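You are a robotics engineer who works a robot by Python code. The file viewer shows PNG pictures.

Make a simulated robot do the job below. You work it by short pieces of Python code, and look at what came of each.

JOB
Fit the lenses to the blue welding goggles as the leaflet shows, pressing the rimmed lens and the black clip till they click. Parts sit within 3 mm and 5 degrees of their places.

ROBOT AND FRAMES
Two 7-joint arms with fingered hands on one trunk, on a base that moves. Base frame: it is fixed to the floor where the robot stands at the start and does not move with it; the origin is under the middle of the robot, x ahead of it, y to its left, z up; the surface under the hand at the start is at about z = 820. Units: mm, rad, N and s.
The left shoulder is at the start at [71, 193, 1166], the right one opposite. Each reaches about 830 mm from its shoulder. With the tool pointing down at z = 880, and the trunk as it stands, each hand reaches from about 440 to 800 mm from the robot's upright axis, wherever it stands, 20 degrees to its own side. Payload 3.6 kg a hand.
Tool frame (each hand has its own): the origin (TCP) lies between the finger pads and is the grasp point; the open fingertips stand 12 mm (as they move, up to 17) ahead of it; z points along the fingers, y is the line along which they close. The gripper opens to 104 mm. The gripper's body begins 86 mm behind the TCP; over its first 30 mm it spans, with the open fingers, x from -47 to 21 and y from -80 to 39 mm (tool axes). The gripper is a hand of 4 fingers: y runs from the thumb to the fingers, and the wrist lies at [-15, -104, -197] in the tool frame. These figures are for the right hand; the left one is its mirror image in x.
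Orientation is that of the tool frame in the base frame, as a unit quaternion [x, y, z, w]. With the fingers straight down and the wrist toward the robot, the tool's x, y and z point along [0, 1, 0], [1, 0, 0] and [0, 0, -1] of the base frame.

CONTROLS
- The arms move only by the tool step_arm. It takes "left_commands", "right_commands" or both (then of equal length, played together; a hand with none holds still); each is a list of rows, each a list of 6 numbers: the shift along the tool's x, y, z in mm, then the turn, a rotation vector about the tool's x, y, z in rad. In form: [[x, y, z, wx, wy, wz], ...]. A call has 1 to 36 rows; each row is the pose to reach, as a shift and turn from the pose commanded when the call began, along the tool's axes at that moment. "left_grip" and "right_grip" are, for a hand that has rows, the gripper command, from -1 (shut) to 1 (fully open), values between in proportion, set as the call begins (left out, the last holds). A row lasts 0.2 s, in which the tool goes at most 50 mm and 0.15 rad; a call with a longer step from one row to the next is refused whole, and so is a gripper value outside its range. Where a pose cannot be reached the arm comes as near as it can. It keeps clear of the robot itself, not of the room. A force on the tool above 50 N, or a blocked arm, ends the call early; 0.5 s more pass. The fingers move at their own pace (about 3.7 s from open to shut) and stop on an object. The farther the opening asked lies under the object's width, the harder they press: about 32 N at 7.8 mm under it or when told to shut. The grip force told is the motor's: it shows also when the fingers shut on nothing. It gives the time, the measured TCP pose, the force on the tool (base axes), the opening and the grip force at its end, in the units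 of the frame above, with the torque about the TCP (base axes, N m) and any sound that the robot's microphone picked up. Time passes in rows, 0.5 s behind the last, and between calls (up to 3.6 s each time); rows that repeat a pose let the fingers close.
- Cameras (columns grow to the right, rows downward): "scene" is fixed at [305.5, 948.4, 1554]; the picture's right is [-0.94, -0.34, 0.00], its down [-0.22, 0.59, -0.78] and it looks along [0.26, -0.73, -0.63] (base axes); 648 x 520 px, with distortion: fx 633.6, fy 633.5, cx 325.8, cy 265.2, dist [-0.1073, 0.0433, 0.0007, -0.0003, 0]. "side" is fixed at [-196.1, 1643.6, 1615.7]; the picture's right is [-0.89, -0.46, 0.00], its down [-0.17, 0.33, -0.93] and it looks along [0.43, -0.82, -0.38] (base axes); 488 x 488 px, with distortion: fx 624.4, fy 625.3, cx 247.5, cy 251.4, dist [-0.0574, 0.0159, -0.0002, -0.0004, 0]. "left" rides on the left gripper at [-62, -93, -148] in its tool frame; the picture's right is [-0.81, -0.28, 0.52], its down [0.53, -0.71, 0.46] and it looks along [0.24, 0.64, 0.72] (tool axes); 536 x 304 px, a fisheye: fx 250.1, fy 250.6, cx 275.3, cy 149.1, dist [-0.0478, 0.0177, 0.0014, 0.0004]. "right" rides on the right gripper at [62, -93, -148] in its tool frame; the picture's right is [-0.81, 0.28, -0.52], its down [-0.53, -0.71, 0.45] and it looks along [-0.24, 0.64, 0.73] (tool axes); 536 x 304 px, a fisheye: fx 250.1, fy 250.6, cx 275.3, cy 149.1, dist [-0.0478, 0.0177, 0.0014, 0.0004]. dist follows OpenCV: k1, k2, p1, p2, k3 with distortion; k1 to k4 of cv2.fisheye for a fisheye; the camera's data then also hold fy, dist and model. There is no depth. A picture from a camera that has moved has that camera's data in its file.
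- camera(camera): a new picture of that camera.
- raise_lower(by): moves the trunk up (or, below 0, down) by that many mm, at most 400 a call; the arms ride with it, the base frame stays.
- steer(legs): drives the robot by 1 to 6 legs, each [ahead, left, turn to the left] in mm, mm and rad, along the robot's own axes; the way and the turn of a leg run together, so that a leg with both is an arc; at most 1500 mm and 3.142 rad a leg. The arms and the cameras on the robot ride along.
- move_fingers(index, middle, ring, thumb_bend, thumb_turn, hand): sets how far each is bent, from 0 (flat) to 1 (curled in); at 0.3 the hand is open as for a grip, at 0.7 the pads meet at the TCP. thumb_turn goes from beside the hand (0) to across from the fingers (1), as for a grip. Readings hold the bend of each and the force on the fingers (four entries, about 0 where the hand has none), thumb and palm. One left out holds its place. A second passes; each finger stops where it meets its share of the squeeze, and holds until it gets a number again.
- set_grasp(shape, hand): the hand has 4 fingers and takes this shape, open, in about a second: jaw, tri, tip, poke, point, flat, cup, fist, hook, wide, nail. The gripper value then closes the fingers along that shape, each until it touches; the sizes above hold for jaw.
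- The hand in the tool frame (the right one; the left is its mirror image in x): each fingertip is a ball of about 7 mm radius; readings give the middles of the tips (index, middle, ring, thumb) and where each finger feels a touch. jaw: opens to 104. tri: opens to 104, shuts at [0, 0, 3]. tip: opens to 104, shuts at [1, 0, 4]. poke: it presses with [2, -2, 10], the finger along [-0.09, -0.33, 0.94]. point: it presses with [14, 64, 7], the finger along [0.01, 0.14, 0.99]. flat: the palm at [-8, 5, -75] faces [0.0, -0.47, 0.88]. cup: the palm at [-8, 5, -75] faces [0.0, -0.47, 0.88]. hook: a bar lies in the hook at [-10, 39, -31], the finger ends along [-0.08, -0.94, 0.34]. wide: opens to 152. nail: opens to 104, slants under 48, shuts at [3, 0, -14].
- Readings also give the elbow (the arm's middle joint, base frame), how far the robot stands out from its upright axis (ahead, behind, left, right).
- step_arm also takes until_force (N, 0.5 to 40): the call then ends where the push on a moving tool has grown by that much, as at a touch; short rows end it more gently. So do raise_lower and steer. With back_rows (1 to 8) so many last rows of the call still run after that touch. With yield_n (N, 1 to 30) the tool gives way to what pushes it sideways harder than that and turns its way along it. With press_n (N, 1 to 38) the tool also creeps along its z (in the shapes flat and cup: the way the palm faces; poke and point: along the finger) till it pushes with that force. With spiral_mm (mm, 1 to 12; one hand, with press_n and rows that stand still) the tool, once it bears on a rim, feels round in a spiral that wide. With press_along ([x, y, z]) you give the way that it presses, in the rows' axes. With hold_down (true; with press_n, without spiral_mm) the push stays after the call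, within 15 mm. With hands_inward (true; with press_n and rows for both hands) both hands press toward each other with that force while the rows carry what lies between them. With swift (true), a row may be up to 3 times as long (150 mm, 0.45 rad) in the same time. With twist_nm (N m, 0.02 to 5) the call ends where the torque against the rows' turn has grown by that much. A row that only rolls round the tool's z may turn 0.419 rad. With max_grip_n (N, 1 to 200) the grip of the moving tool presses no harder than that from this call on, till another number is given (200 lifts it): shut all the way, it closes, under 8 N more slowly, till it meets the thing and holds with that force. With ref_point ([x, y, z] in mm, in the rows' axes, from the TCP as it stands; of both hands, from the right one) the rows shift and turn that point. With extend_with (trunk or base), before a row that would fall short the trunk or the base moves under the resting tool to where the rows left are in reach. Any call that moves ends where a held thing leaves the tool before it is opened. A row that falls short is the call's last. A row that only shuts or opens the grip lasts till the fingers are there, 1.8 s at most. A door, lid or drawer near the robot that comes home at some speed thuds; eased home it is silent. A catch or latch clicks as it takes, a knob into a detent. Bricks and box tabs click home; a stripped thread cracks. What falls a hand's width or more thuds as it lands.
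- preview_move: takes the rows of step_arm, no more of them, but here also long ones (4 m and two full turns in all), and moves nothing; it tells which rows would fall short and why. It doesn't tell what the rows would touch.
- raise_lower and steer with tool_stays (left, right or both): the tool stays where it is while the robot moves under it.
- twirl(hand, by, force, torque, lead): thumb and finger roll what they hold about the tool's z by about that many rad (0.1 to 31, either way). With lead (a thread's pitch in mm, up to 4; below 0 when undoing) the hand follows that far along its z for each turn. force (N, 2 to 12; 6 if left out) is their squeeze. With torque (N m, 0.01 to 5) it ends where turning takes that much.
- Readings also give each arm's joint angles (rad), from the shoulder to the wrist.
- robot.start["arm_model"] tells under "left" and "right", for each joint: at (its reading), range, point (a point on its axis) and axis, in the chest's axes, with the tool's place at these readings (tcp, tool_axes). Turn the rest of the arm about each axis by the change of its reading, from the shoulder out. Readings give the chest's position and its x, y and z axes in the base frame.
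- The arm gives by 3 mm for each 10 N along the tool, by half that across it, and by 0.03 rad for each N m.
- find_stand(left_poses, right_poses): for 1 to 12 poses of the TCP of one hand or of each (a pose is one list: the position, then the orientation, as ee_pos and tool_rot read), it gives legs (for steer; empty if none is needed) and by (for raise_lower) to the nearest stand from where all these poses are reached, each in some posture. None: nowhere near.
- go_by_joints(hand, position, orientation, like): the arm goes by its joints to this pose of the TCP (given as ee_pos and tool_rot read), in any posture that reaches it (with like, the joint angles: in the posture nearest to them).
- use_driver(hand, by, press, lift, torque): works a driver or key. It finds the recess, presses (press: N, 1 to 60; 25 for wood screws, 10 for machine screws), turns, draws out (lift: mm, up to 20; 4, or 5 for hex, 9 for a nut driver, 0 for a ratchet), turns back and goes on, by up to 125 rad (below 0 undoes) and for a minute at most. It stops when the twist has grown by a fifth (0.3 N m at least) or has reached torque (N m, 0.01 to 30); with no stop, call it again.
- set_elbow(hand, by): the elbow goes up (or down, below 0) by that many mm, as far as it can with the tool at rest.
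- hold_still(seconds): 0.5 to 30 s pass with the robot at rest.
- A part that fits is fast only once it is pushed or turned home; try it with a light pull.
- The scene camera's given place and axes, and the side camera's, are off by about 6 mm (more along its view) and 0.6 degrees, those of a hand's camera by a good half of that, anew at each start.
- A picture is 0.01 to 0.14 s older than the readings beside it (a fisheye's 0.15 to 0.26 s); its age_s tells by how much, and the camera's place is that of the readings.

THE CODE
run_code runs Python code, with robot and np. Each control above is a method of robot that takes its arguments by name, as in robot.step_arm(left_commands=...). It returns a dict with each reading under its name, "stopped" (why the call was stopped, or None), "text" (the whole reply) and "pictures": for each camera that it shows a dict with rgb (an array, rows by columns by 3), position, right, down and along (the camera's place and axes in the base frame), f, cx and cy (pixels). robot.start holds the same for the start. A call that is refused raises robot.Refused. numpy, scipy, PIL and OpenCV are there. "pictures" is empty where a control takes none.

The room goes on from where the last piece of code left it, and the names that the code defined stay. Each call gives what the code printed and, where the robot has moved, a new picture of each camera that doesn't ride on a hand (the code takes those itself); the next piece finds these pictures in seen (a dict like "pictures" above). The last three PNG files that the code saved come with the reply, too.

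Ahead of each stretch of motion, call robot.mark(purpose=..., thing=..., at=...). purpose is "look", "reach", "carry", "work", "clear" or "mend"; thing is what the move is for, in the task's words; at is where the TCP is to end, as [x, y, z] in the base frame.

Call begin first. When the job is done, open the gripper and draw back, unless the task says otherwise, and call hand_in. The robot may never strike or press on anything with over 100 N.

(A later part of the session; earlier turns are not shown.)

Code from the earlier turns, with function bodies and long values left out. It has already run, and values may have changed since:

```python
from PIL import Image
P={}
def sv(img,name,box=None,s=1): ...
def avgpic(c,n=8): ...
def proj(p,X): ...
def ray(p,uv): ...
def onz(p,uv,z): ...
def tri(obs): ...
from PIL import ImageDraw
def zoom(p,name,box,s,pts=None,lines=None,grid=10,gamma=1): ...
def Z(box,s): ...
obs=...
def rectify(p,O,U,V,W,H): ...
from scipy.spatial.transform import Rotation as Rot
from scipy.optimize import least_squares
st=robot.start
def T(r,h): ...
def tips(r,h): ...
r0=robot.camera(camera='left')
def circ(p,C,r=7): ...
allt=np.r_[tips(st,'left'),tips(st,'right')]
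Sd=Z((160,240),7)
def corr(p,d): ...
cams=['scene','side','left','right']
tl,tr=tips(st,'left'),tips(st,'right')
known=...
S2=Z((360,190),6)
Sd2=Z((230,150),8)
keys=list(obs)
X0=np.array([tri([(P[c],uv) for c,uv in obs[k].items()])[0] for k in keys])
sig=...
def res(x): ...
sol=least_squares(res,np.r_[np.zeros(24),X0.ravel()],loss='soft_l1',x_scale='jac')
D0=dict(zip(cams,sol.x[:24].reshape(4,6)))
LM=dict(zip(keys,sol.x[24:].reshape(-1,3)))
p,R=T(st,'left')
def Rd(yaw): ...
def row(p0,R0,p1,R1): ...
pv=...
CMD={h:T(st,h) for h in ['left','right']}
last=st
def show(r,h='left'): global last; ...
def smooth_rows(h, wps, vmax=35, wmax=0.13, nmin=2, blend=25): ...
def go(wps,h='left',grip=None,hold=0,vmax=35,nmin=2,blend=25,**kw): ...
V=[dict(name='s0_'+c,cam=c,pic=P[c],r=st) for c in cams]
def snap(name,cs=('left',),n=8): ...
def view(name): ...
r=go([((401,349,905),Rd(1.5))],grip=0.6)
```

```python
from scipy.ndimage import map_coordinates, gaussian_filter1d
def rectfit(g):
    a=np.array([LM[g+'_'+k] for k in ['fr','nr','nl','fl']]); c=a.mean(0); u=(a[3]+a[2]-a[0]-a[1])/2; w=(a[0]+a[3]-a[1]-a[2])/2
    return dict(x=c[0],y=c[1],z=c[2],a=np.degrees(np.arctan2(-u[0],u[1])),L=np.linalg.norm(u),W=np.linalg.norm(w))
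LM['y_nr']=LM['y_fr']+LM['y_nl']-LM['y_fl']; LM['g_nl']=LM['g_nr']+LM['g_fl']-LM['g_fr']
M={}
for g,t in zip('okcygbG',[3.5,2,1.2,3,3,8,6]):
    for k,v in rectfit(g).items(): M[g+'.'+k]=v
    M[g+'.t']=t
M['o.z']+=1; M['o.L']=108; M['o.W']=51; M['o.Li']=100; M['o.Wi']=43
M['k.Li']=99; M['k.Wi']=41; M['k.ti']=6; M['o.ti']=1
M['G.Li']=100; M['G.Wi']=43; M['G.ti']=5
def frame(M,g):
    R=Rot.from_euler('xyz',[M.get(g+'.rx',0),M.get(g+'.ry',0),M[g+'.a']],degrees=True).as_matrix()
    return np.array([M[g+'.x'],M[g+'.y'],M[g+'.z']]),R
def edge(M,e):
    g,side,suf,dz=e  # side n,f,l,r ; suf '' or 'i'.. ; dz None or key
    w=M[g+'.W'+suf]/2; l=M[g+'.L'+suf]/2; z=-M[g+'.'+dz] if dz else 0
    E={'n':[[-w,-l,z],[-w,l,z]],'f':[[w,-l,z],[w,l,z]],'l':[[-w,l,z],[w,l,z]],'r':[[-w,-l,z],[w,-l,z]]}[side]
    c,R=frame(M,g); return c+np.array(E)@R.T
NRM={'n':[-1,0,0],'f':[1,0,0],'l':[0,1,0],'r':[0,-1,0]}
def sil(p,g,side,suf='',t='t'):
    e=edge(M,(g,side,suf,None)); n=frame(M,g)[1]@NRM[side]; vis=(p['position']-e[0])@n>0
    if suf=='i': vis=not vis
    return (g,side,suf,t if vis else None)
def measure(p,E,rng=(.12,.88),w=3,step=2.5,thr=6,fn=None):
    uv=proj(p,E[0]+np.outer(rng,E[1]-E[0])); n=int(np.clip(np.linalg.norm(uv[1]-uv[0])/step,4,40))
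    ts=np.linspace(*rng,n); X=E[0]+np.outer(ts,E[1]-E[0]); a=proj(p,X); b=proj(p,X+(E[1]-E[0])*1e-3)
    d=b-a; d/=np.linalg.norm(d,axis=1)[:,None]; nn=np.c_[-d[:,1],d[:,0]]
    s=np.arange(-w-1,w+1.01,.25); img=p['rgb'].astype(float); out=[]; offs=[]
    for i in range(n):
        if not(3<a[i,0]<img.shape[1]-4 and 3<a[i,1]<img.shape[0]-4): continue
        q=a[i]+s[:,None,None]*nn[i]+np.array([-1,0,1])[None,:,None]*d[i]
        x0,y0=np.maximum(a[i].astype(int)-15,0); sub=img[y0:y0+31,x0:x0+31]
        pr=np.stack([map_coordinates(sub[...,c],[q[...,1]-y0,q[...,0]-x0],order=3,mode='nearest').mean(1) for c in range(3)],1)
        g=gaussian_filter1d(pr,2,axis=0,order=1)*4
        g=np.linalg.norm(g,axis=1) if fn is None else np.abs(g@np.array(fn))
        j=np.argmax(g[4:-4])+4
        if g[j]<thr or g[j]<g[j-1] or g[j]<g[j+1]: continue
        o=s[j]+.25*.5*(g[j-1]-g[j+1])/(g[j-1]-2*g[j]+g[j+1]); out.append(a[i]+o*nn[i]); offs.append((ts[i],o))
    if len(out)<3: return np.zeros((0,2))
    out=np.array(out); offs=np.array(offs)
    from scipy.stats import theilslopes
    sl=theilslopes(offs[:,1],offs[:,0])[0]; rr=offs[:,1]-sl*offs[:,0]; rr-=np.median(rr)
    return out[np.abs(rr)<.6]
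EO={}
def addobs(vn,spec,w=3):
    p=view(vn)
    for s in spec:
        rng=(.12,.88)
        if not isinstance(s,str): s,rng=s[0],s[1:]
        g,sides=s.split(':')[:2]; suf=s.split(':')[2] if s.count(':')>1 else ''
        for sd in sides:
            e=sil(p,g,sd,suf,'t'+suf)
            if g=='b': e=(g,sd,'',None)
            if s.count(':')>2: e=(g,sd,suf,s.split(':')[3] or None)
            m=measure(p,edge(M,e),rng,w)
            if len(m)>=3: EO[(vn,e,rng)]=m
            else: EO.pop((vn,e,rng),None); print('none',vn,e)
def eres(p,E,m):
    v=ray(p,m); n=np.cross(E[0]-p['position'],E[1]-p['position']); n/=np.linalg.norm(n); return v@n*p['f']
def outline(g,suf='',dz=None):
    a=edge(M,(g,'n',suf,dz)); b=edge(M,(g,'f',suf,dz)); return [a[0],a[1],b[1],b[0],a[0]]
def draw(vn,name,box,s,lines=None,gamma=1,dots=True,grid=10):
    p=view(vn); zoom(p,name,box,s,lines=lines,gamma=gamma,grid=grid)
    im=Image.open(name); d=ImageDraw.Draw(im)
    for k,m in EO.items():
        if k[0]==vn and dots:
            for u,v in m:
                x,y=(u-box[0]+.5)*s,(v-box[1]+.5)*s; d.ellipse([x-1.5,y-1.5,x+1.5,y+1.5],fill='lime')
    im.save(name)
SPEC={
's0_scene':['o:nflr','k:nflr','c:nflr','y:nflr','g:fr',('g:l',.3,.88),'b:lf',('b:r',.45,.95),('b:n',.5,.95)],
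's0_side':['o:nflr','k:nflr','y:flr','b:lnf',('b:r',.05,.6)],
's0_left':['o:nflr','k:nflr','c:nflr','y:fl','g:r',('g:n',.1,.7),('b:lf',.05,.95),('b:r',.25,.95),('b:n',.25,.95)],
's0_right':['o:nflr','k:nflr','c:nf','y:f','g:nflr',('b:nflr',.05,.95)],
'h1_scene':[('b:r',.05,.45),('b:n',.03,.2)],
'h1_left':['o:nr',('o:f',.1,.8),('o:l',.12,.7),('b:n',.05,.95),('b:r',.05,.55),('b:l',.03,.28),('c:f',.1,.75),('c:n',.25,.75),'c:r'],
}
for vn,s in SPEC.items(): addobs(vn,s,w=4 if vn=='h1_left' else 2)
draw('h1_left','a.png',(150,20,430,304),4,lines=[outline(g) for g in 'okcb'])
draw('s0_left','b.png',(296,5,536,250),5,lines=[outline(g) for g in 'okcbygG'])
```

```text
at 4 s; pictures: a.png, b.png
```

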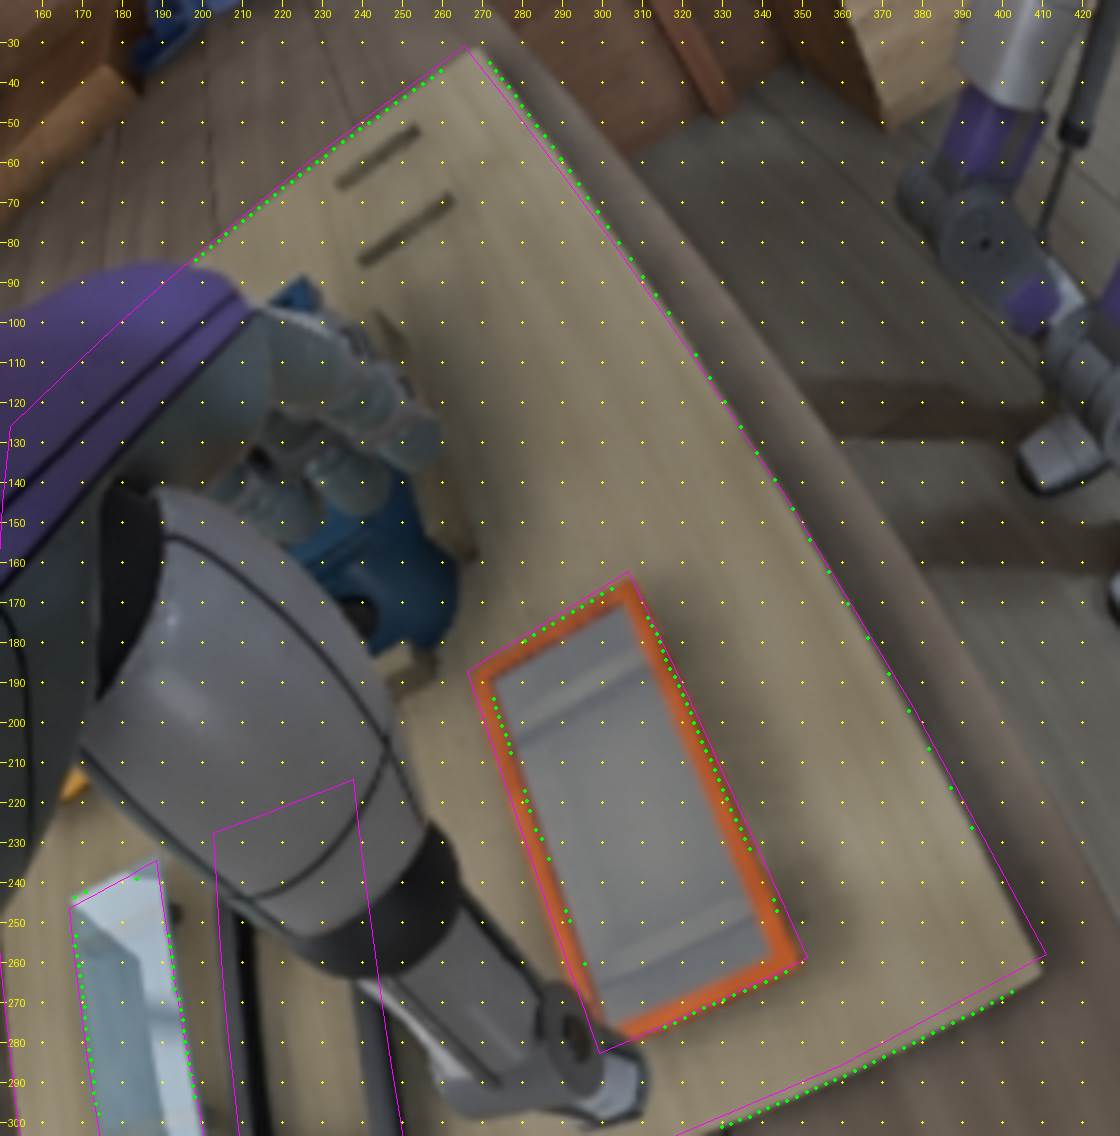

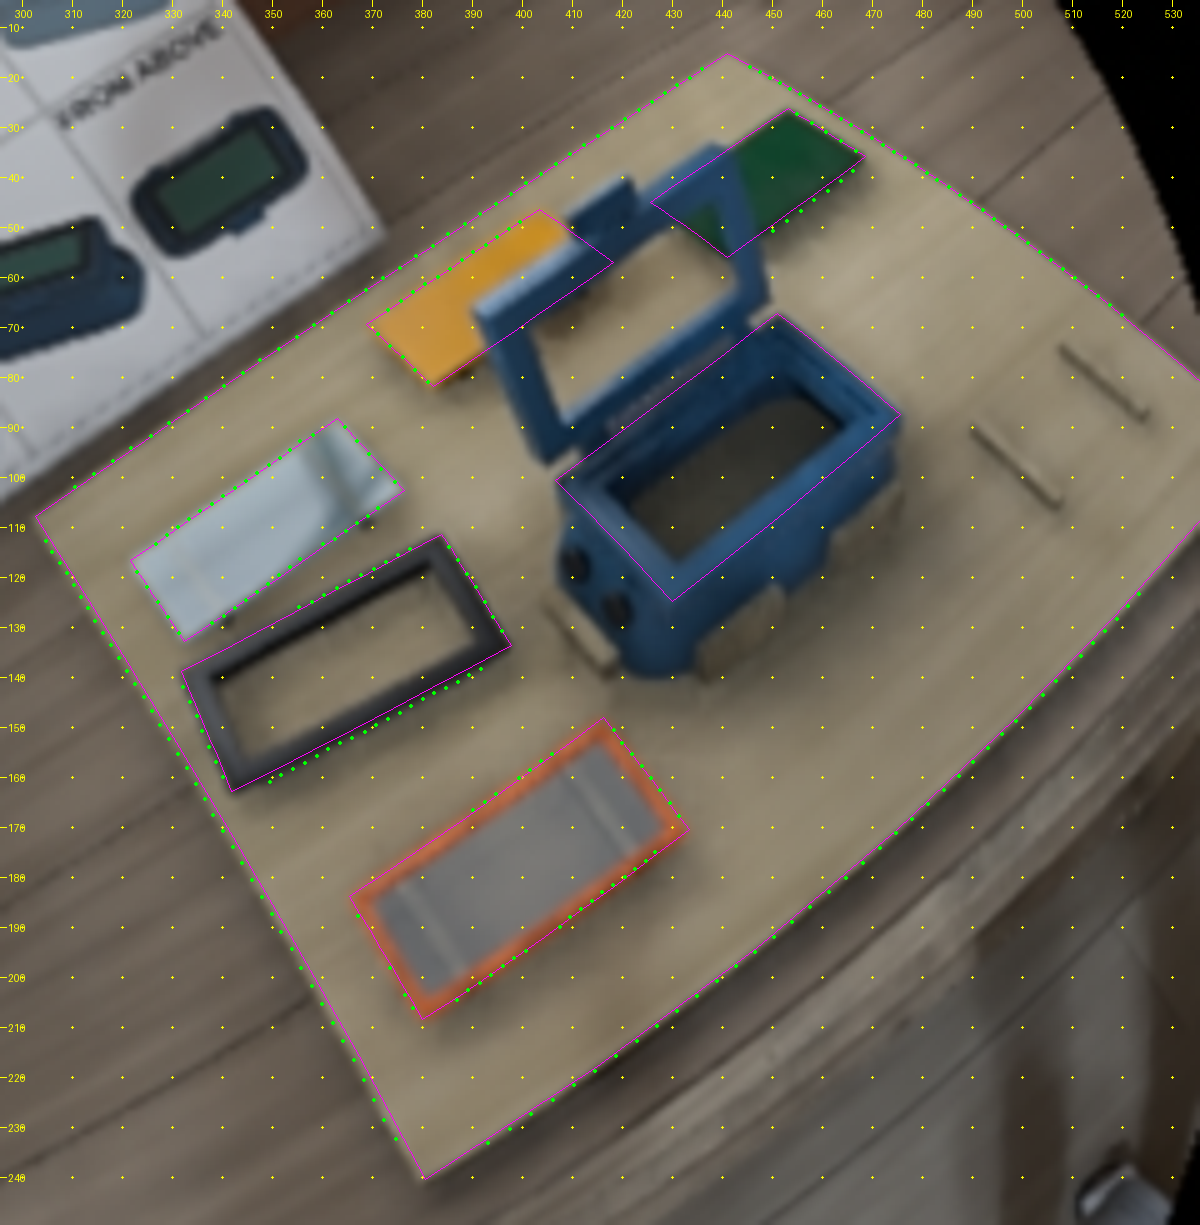

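```python
for v in V:
    if v['cam'] in('left','right'):
        p,R=T(v['r'],v['cam']); print(v['name'],(v['pic']['position']-p)@R, v['pic']['along']@R)
DV={}
def getv(name): return [v for v in V if v['name']==name][-1]
def view(name,D=None,dv=None):
    D=D or D0; dv=DV if dv is None else dv
    v=getv(name); q=corr(v['pic'],D[v['cam']])
    return corr(q,dv[name]) if name in dv else q
KN=[('s0_'+c,X,uv,1.0) for c,X,uv in known]
tl=tips(getv('h1_left')['r'],'left')
KN+=[('h1_left',tl[0],(252.7,130),1.),('h1_left',tl[1],(239,140.8),1.),('h1_left',tl[2],(221.5,148),1.)]
PRI={}
def BA(free,views=None,camfree=True,verbose=True,pv=(.5,.0015)):
    global D0
    ks=[k for k in EO if views is None or k[0] in views]
    vns=sorted({k[0] for k in ks}); hv=[n for n in vns if getv(n)['cam'] in('left','right')]
    kn=[k for k in KN if k[0] in vns] if camfree else []
    nc=24 if camfree else 0
    x0=np.r_[np.concatenate([D0[c] for c in cams])[:nc],np.concatenate([DV.get(n,np.zeros(6)) for n in hv]+[[]]),[M[k] for k in free]]
    def un(x):
        D=dict(zip(cams,x[:24].reshape(4,6))) if camfree else D0
        dv=dict(zip(hv,x[nc:nc+6*len(hv)].reshape(-1,6))); m=dict(M); m.update(zip(free,x[nc+6*len(hv):])); return D,dv,m
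    def res(x):
        D,dv,m=un(x); Q={n:view(n,D,dv) for n in vns}
        r=[D[c]/sig[c] for c in cams]+[dv[n]/np.repeat(pv,3) for n in hv]
        for k in ks:
            e=eres(Q[k[0]],edge(m,k[1]),EO[k]); r.append(e/.25*np.sqrt(2.5/len(e)))
        for n,X,uv,s in kn: r.append((proj(Q[n],X)[0]-uv)/s)
        r.append([(m[k]-mu)/s for k,(mu,s) in PRI.items() if k in free])
        r.append([f(m) for f in CON])
        return np.concatenate(r)
    s=least_squares(res,x0,loss='soft_l1',f_scale=1.,x_scale='jac',max_nfev=25)
    D0,dv,m=un(s.x); DV.update(dv); M.update(m)
    sd=np.sqrt(np.diag(np.linalg.pinv(s.jac.T@s.jac)))[-len(free):]
    if verbose:
        if camfree: print(D0)
        for n in hv: print(n,dv[n][:3],dv[n][3:]*1000)
        print('; '.join('%s %.2f±%.2f'%(k,M[k],e) for k,e in zip(free,sd)))
        for k in ks:
            e=eres(view(k[0]),edge(M,k[1]),EO[k])
            if abs(e.mean())>.5: print('  off',k,round(e.mean(),2),len(e))
CON=[]
for g in 'ocyg': PRI[g+'.L']=(108,.7); PRI[g+'.W']=(51,.7)
for g in 'ocygk': PRI[g+'.t']=(M[g+'.t'],1.)
FREE=[g+'.'+k for g in 'okcyg' for k in ['x','y','z','a','L','W','t']]+['b.'+k for k in ['x','y','z','a','L','W']]
for k in list(EO):
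    if k[0]=='h1_left' and k[1][:2] in[('o','f'),('c','r')]: del EO[k]
import time; t0=time.time()
BA(FREE,verbose=False)
EO.clear()
SPEC['h1_left'].remove('c:r')
for vn,s in SPEC.items(): addobs(vn,s,w=1.5)
BA(FREE); print(time.time()-t0)
draw('h1_left','a.png',(200,110,380,304),7,lines=[outline('o'),outline('o','','t')]+[circ(view('h1_left'),c) for c in tl])
```

```text
s0_left [ -61.091  -93.509 -147.954] [0.243 0.645 0.724]
s0_right [  62.1    -93.987 -146.066] [-0.243  0.643  0.726]
h1_left [ -61.483  -96.176 -146.642] [0.247 0.645 0.724]
h1_right [  62.1    -93.987 -146.066] [-0.243  0.643  0.726]
{'scene': array([ 2.28 ,  0.406, -1.257,  0.   , -0.006,  0.005]), 'side': array([ 1.845, -9.494, -6.008, -0.004,  0.   , -0.004]), 'left': array([ 4.878, -3.832,  4.934, -0.005,  0.003, -0.   ]), 'right': array([ 1.584, -1.361, -3.53 , -0.004, -0.004,  0.004])}
h1_left [ 0.219 -0.735 -0.326] [-1.427 -1.874 -4.692]
s0_left [-0.134  0.483  0.42 ] [0.819 4.174 4.296]
s0_right [ 0.039 -0.035 -0.042] [-0.266 -0.285  0.291]
o.x 405.91±0.60; o.y 348.93±0.54; o.z 839.19±1.00; o.a 1.32±0.23; o.L 108.57±0.44; o.W 51.27±0.28; o.t -0.70±0.71; k.x 513.10±0.76; k.y 360.27±0.61; k.z 837.45±1.06; k.a -6.44±0.27; k.L 117.60±0.52; k.W 58.52±0.47; k.t 3.82±0.69; c.x 585.37±0.93; c.y 353.98±0.76; c.z 838.46±1.11; c.a 1.19±0.32; c.L 108.61±0.49; c.W 50.63±0.43; c.t 0.23±0.55; y.x 623.19±1.06; y.y 205.55±1.03; y.z 840.26±1.16; y.a 1.23±0.39; y.L 107.63±0.67; y.W 50.97±0.43; y.t -0.19±0.68; g.x 591.42±1.10; g.y 55.14±1.06; g.z 840.20±1.15; g.a 1.48±0.45; g.L 106.93±0.61; g.W 50.84±0.48; g.t 2.90±0.57; b.x 508.47±0.84; b.y 202.71±0.80; b.z 829.37±1.03; b.a 1.32±0.12; b.L 458.18±1.09; b.W 339.25±0.91
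  off ('s0_side', ('o', 'l', '', 't'), (0.12, 0.88)) -0.57 4
  off ('s0_side', ('o', 'r', '', None), (0.12, 0.88)) -0.96 3
  off ('s0_right', ('o', 'l', '', None), (0.12, 0.88)) 0.65 5
  off ('s0_right', ('o', 'r', '', 't'), (0.12, 0.88)) -0.76 7
15.14460563659668
at 4 s; pictures: a.png
```

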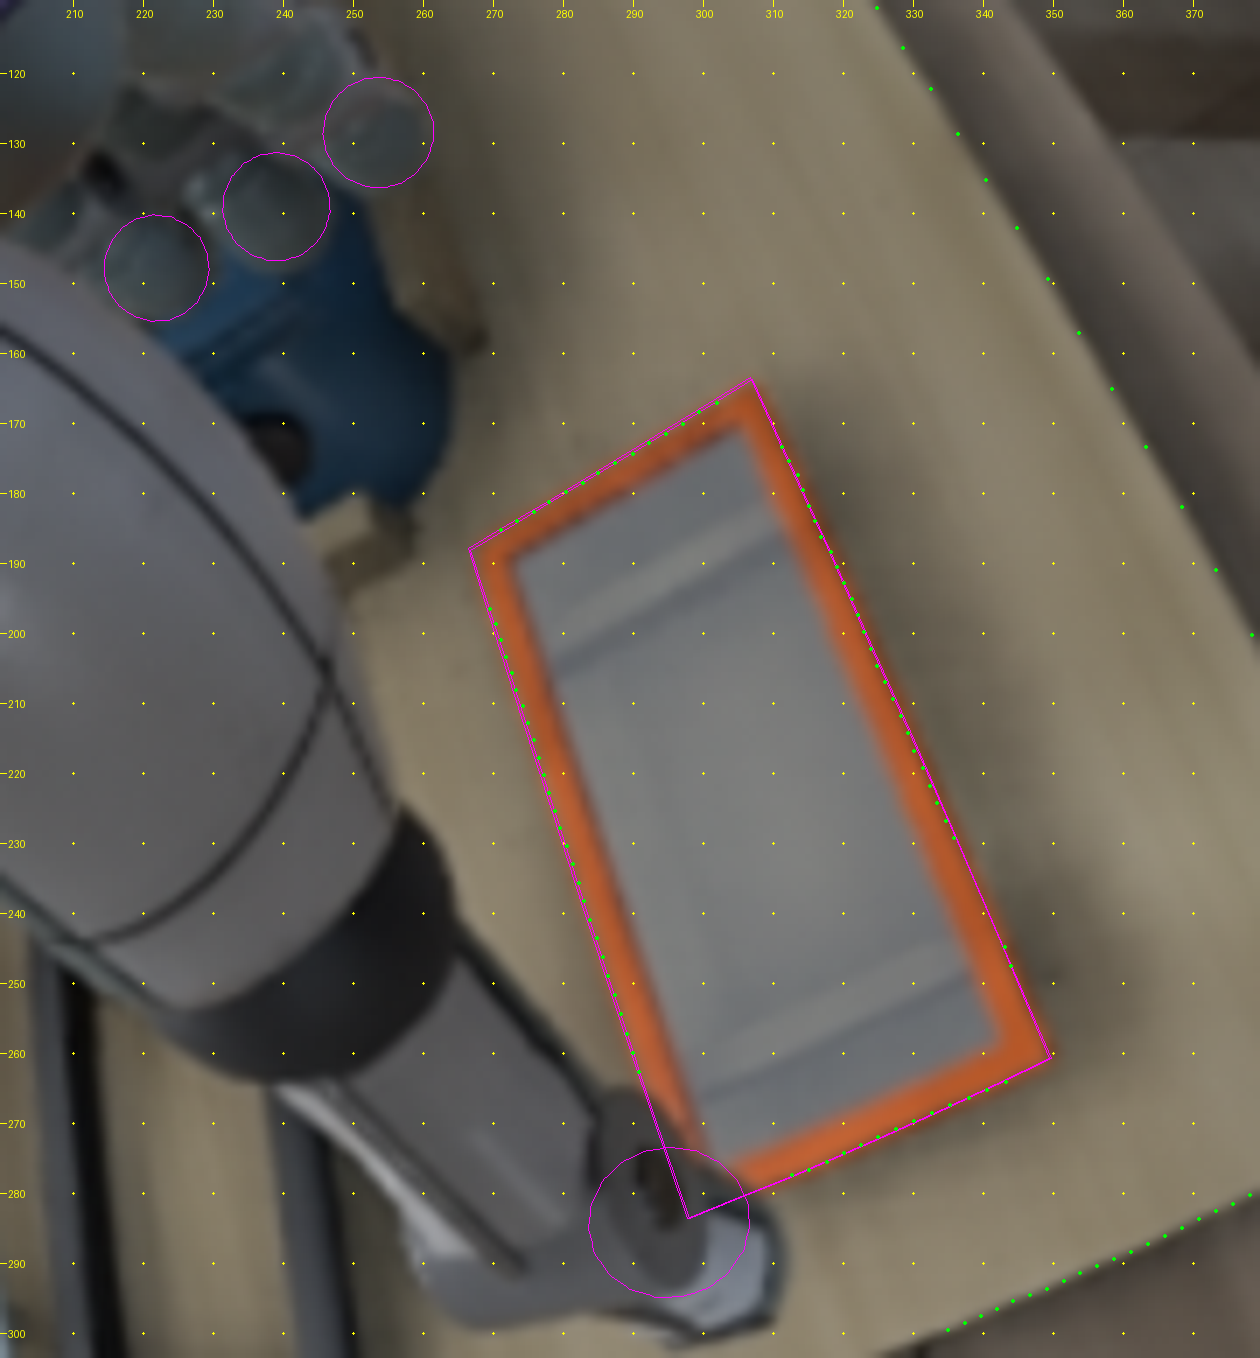

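```python
def orth(R): u,s,vt=np.linalg.svd(R); return u@vt
def camR(p): return orth(np.array([p['right'],p['down'],p['along']]).T)
Rl=T(st,'left')[1].T@camR(P['left']); Rr_=T(st,'right')[1].T@camR(P['right']); Mx=np.diag([-1.,1,1])
Rm=orth(Rl+Mx@Rr_@Mx)
MOUNT={'left':(np.array([-62.,-93,-148]),Rm),'right':(np.array([62.,-93,-148]),Mx@Rm@Mx)}
def camtool(v):
    t,Rm=MOUNT[v['cam']]; R=camR(v['pic'])@Rm.T; return v['pic']['position']-R@t,R
def truetool(name,dv=None):
    dv=DV if dv is None else dv; v=getv(name)
    if 'T' not in v: v['T']=T(v['r'],v['cam']); v['CT']=camtool(v)
    p,R=v['T']; d=dv.get(name,np.zeros(6)); return p+d[:3],Rot.from_rotvec(d[3:]).as_matrix()@R
def toolcam(h,p=np.zeros(3),R=np.eye(3),D=None,pic=None):
    D=D or D0; t,Rm=MOUNT[h]; q=dict(pic or P[h]); d=D[h]
    q['position']=p+R@(t+Rm@d[:3]); q['right'],q['down'],q['along']=(R@Rm@Rot.from_rotvec(d[3:]).as_matrix()).T; return q
def view(name,D=None,dv=None):
    D=D or D0; v=getv(name)
    if v['cam'] in MOUNT: return toolcam(v['cam'],*truetool(name,dv),D,v['pic'])
    return corr(v['pic'],D[v['cam']])
def eul(R): return Rot.from_matrix(R@np.diag([1.,-1,-1])).as_euler('xyz',degrees=True).round(2)
DV.clear()
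# (view, hand view that carries the point, tool point, pixel, sigma)
def tp(n,i): v=getv(n); return np.array(v['r'][v['cam']+'_fingertips'][i])
KN=[(a,b,tp(b,i),np.array(uv),s) for a,b,i,uv,s in [
('s0_left','s0_left',0,(258.7,139.0),.6),('s0_left','s0_left',1,(243.5,150.2),.6),('s0_left','s0_left',2,(226,157),.8),('s0_left','s0_left',3,(297.5,277),1.2),
('s0_right','s0_right',0,(286,137.2),.6),('s0_right','s0_right',1,(301.3,147.8),.6),('s0_right','s0_right',3,(248.8,267.2),1.2),
('s0_scene','s0_right',0,(465.8,100.4),.7),('s0_scene','s0_right',3,(547.5,111.2),1),('s0_scene','s0_left',3,(500.3,341.5),1),('s0_scene','s0_left',2,(382.5,330.7),.8),
('h1_left','h1_left',0,(252.7,130),.6),('h1_left','h1_left',1,(239,140.8),.6),('h1_left','h1_left',2,(221.5,148),.6)]]
def BA(free,views=None,camfree=True,verbose=True,pv=(1.5,.004)):
    global D0
    ks=[k for k in EO if views is None or k[0] in views]
    vns=sorted({k[0] for k in ks}); hv=[n for n in vns if getv(n)['cam'] in MOUNT]
    kn=[k for k in KN if k[0] in vns and k[1] in vns]
    nc=24 if camfree else 0; pvv=np.repeat(pv,3)
    x0=np.r_[np.concatenate([D0[c] for c in cams])[:nc],np.concatenate([DV.get(n,np.zeros(6)) for n in hv]+[[]]),[M[k] for k in free]]
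    RC={}
    for k in ks:
        q=dict(getv(k[0])['pic']); q['right'],q['down'],q['along']=np.eye(3); RC[k]=ray(q,EO[k])*q['f']/.25*np.sqrt(2.5/len(EO[k]))*WT.get(k[0],1)
    def un(x):
        D=dict(zip(cams,x[:24].reshape(4,6))) if camfree else D0
        dv=dict(zip(hv,x[nc:nc+6*len(hv)].reshape(-1,6))); m=dict(M); m.update(zip(free,x[nc+6*len(hv):]))
        for f in TIE: f(m)
        return D,dv,m
    cache={}
    def res(x):
        D,dv,m=un(x); Q={n:view(n,D,dv) for n in vns}; QR={n:np.array([q['right'],q['down'],q['along']]) for n,q in Q.items()}
        r=[D[c]/sig[c] for c in cams]; TT={}
        for n in hv:
            p,R=TT[n]=truetool(n,dv); pc,Rc=getv(n)['CT']; A=R@Rc.T
            r+=[dv[n]/pvv,np.r_[p-pc,A[2,1],A[0,2],A[1,0]]/pvv]
        sg={}
        for a,b in m.items(): sg.setdefault(a.split('.')[0],[]).append(b)
        sg={a:hash(tuple(b)) for a,b in sg.items()}
        for k in ks:
            ck=(k[1],sg[k[1][0]])
            if ck not in cache: cache[ck]=edge(m,k[1])
            a,b=cache[ck]-Q[k[0]]['position']; n=np.array([a[1]*b[2]-a[2]*b[1],a[2]*b[0]-a[0]*b[2],a[0]*b[1]-a[1]*b[0]])
            r.append(RC[k]@(QR[k[0]]@n)/np.sqrt(n@n))
        for n,b,X,uv,s in kn: r.append((proj(Q[n],TT[b][0]+TT[b][1]@X)[0]-uv)/s)
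        r.append([(m[k]-mu)/s for k,(mu,s) in PRI.items() if k in free]); r.append([f(m) for f in CON])
        return np.concatenate(r)
    s=least_squares(res,x0,loss='soft_l1',f_scale=1.,x_scale='jac',max_nfev=20,ftol=1e-5)
    D0,dv,m=un(s.x); DV.update(dv); M.update(m)
    sd=np.sqrt(np.diag(np.linalg.pinv(s.jac.T@s.jac)))[len(x0)-len(free):]
    if verbose:
        if camfree: print(D0)
        for n in hv[-12:]:
            p,R=truetool(n); pc,Rc=getv(n)['CT']
            print(n,'true',p.round(1),eul(R),'-ee',dv[n][:3].round(1),(dv[n][3:]*1000).round(1),'-cam',(p-pc).round(1),(Rot.from_matrix(R@Rc.T).as_rotvec()*1000).round(1))
        print('; '.join('%s %.2f±%.2f'%(k,M[k],e) for k,e in zip(free,sd)))
        for k in ks:
            e=eres(view(k[0]),edge(M,k[1]),EO[k])
            if abs(e.mean())>.5: print('  off',k,round(e.mean(),2),len(e))
TIE=[]; WT={'s0_side':.6,'s0_right':.7}
sig['left']=sig['right']=[4,4,5,.006,.006,.006]
for g,t in zip('ocyg',[2.5,1.2,2.5,3]): PRI[g+'.t']=(t,.4)
for k in list(EO):
    if k[0] in('s0_side','s0_right') and k[1][0]=='o': del EO[k]
t0=time.time(); BA(FREE); print(time.time()-t0)
p,R=truetool('h1_left'); tl=p+np.array(last['left_fingertips'])@R.T
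draw('h1_scene','a.png',(360,325,450,430),9,lines=[circ(view('h1_scene'),c) for c in tl])
draw('h1_side','b.png',(235,270,305,345),12,lines=[circ(view('h1_side'),c) for c in tl])
draw('s0_scene','c.png',(255,320,440,430),8,lines=[outline(g) for g in 'ock'])
```

```text
{'scene': array([ 1.734, -0.179, -3.762, -0.001, -0.006,  0.006]), 'side': array([-0.377,  0.81 , -4.688,  0.   ,  0.001,  0.001]), 'left': array([ 4.704, -2.068,  5.69 , -0.004,  0.004,  0.   ]), 'right': array([-0.45 , -0.231, -3.342, -0.006, -0.001,  0.003])}
h1_left true [402.3 349.2 905.2] [-0.08  0.06  1.72] -ee [-0.2  2.4  0. ] [ 0.6 -2.9  8. ] -cam [-1.4 -0.8  1. ] [1.1 2.  7.9]
s0_left true [ 350.7  465.  1087.1] [ 0.02 -0.03 89.71] -ee [ 0.3 -0.2 -0.5] [-1. -1. -5.] -cam [ 0.6 -1.1 -0.6] [ 0.   0.7 -5.8]
s0_right true [ 350.4   54.4 1162.1] [-0.1   0.01 89.97] -ee [-0.2  0.2 -0.9] [-0.2  1.2 -0.6] -cam [1.  0.2 1.1] [ 0.8 -0.6 -1.4]
o.x 406.22±0.91; o.y 348.84±0.96; o.z 838.13±1.24; o.a 1.30±0.26; o.L 108.47±0.48; o.W 51.07±0.30; o.t 0.86±0.76; k.x 514.22±1.05; k.y 360.08±1.03; k.z 834.90±1.31; k.a -6.48±0.31; k.L 118.11±0.58; k.W 58.96±0.50; k.t 3.55±0.76; c.x 586.73±1.21; c.y 353.73±1.16; c.z 836.54±1.34; c.a 1.13±0.35; c.L 108.72±0.50; c.W 50.49±0.42; c.t 0.74±0.48; y.x 624.60±1.39; y.y 204.63±1.42; y.z 838.47±1.50; y.a 1.20±0.43; y.L 106.95±0.98; y.W 50.64±0.53; y.t 1.07±0.91; g.x 592.50±1.51; g.y 53.94±1.45; g.z 838.03±1.40; g.a 1.29±0.52; g.L 107.40±0.58; g.W 51.13±0.49; g.t 2.99±0.35; b.x 509.49±1.16; b.y 201.95±1.17; b.z 826.83±1.29; b.a 1.29±0.17; b.L 459.77±1.40; b.W 340.89±1.07
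1.46305251121521
at 4 s; pictures: a.png, b.png, c.png
```

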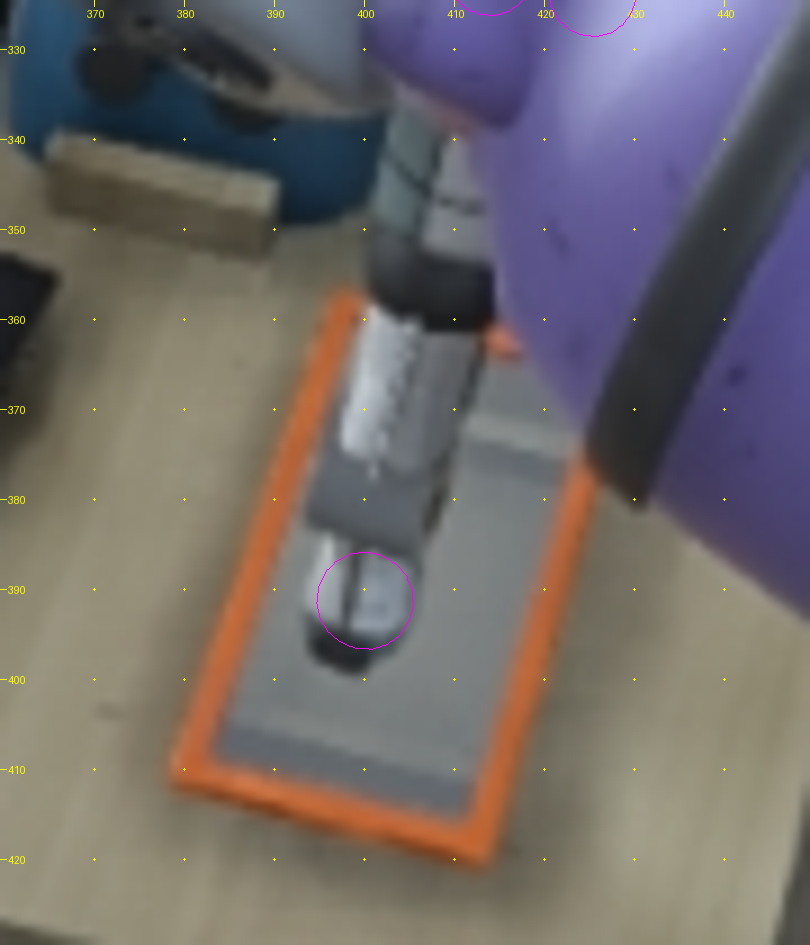

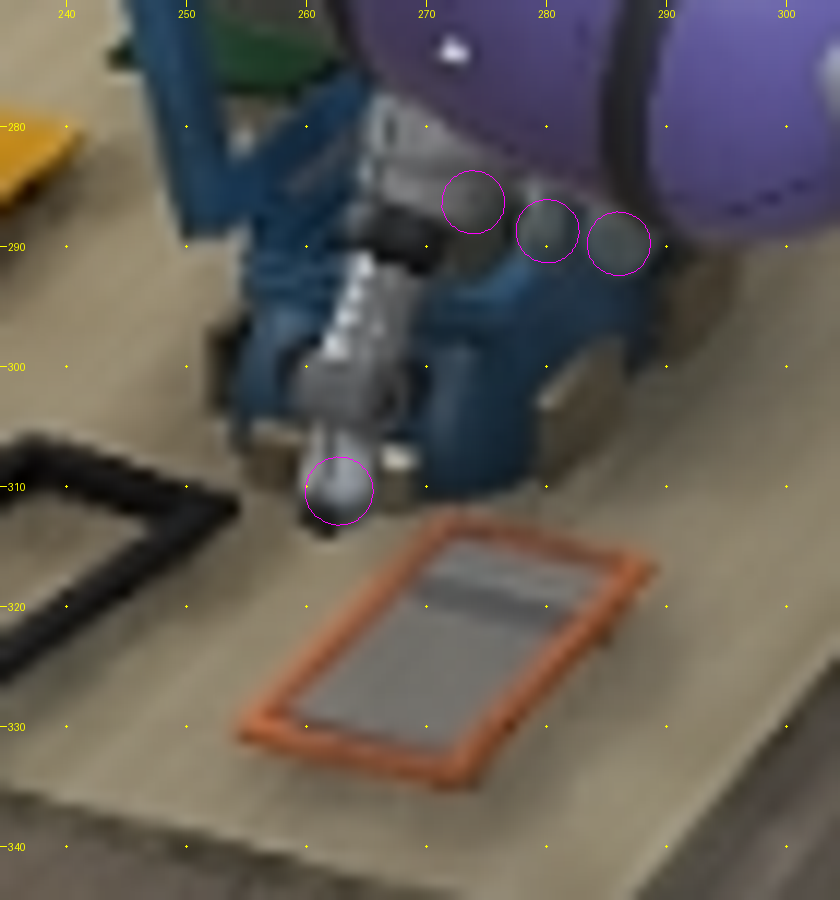

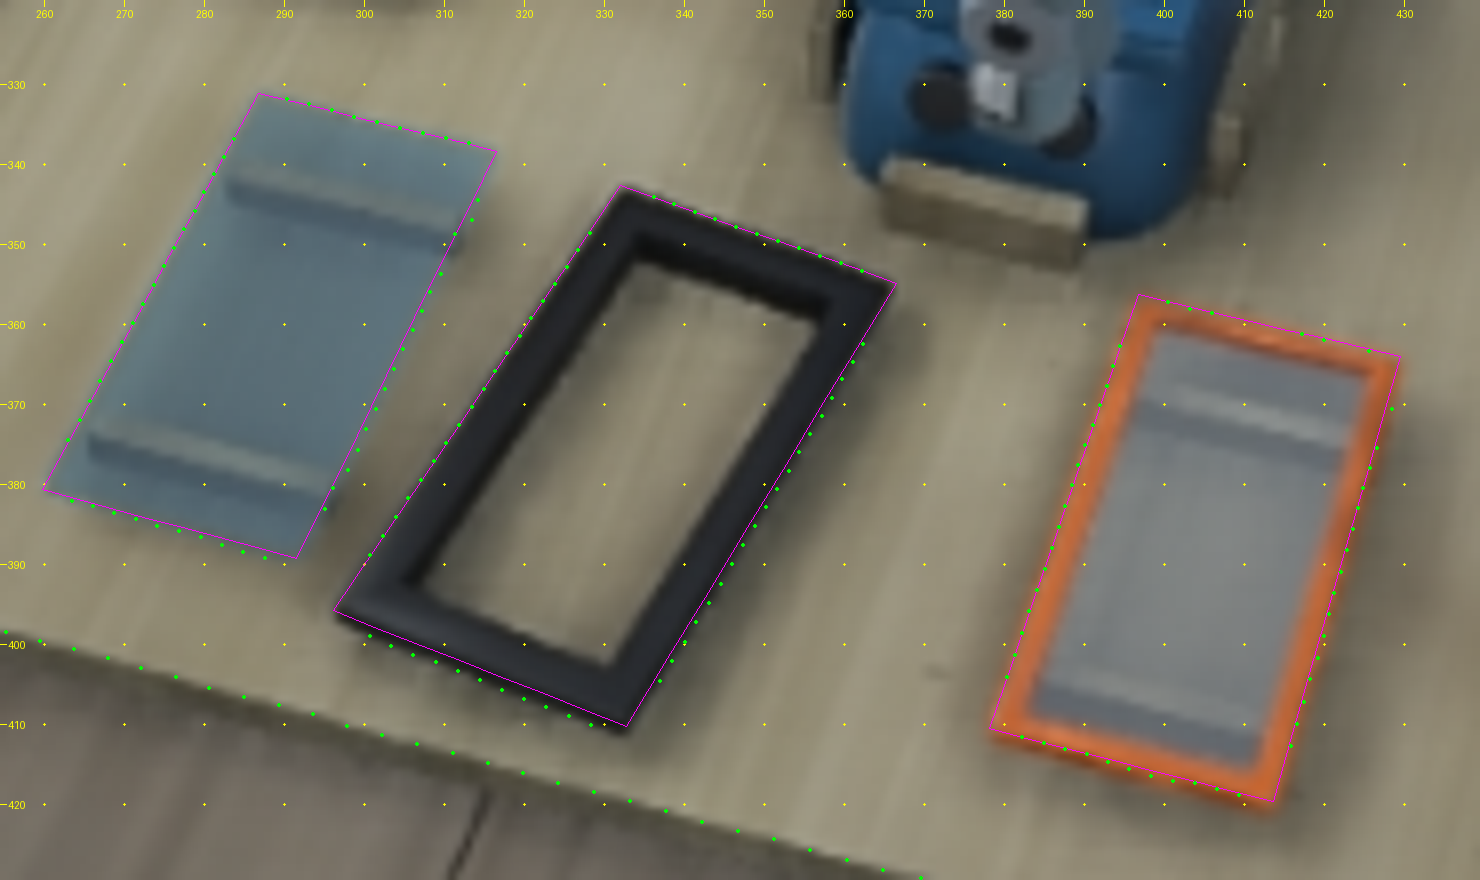

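```python
s=view('s0_scene')
print('block bottom',onz(s,[(365,347.8),(389,353.2)],827)); print('base outline',onz(s,[(391,349),(396,349),(400,347),(403,342),(404,338)],827))
print('rails',onz(s,[(385,402),(411,408.5),(398,367),(423,373)],835))
KN+=[('h1_side','h1_left',tp('h1_left',0),np.array((285.8,289.9)),.4),('h1_side','h1_left',tp('h1_left',1),np.array((280,288.9)),.4),('h1_side','h1_left',tp('h1_left',3),np.array((262.8,310.3)),.5),('h1_scene','h1_left',tp('h1_left',3),np.array((399.6,391.5)),.8)]
draw('s0_right','a.png',(110,85,210,195),12,gamma=.7,dots=False)
draw('s0_left','b.png',(385,28,485,145),12,gamma=.7,dots=False)
draw('s0_side','c.png',(238,248,303,316),18,gamma=.7,dots=False)
```

```text
block bottom [[486.949 284.043 827.   ]
 [448.187 282.61  827.   ]]
base outline [[447.653 272.931 827.   ]
 [440.237 270.325 827.   ]
 [435.418 264.069 827.   ]
 [433.735 251.936 827.   ]
 [434.483 242.827 827.   ]]
rails [[426.171 383.299 835.   ]
 [388.134 382.306 835.   ]
 [426.078 312.702 835.   ]
 [387.598 311.88  835.   ]]
at 4 s; pictures: a.png, b.png, c.png
```

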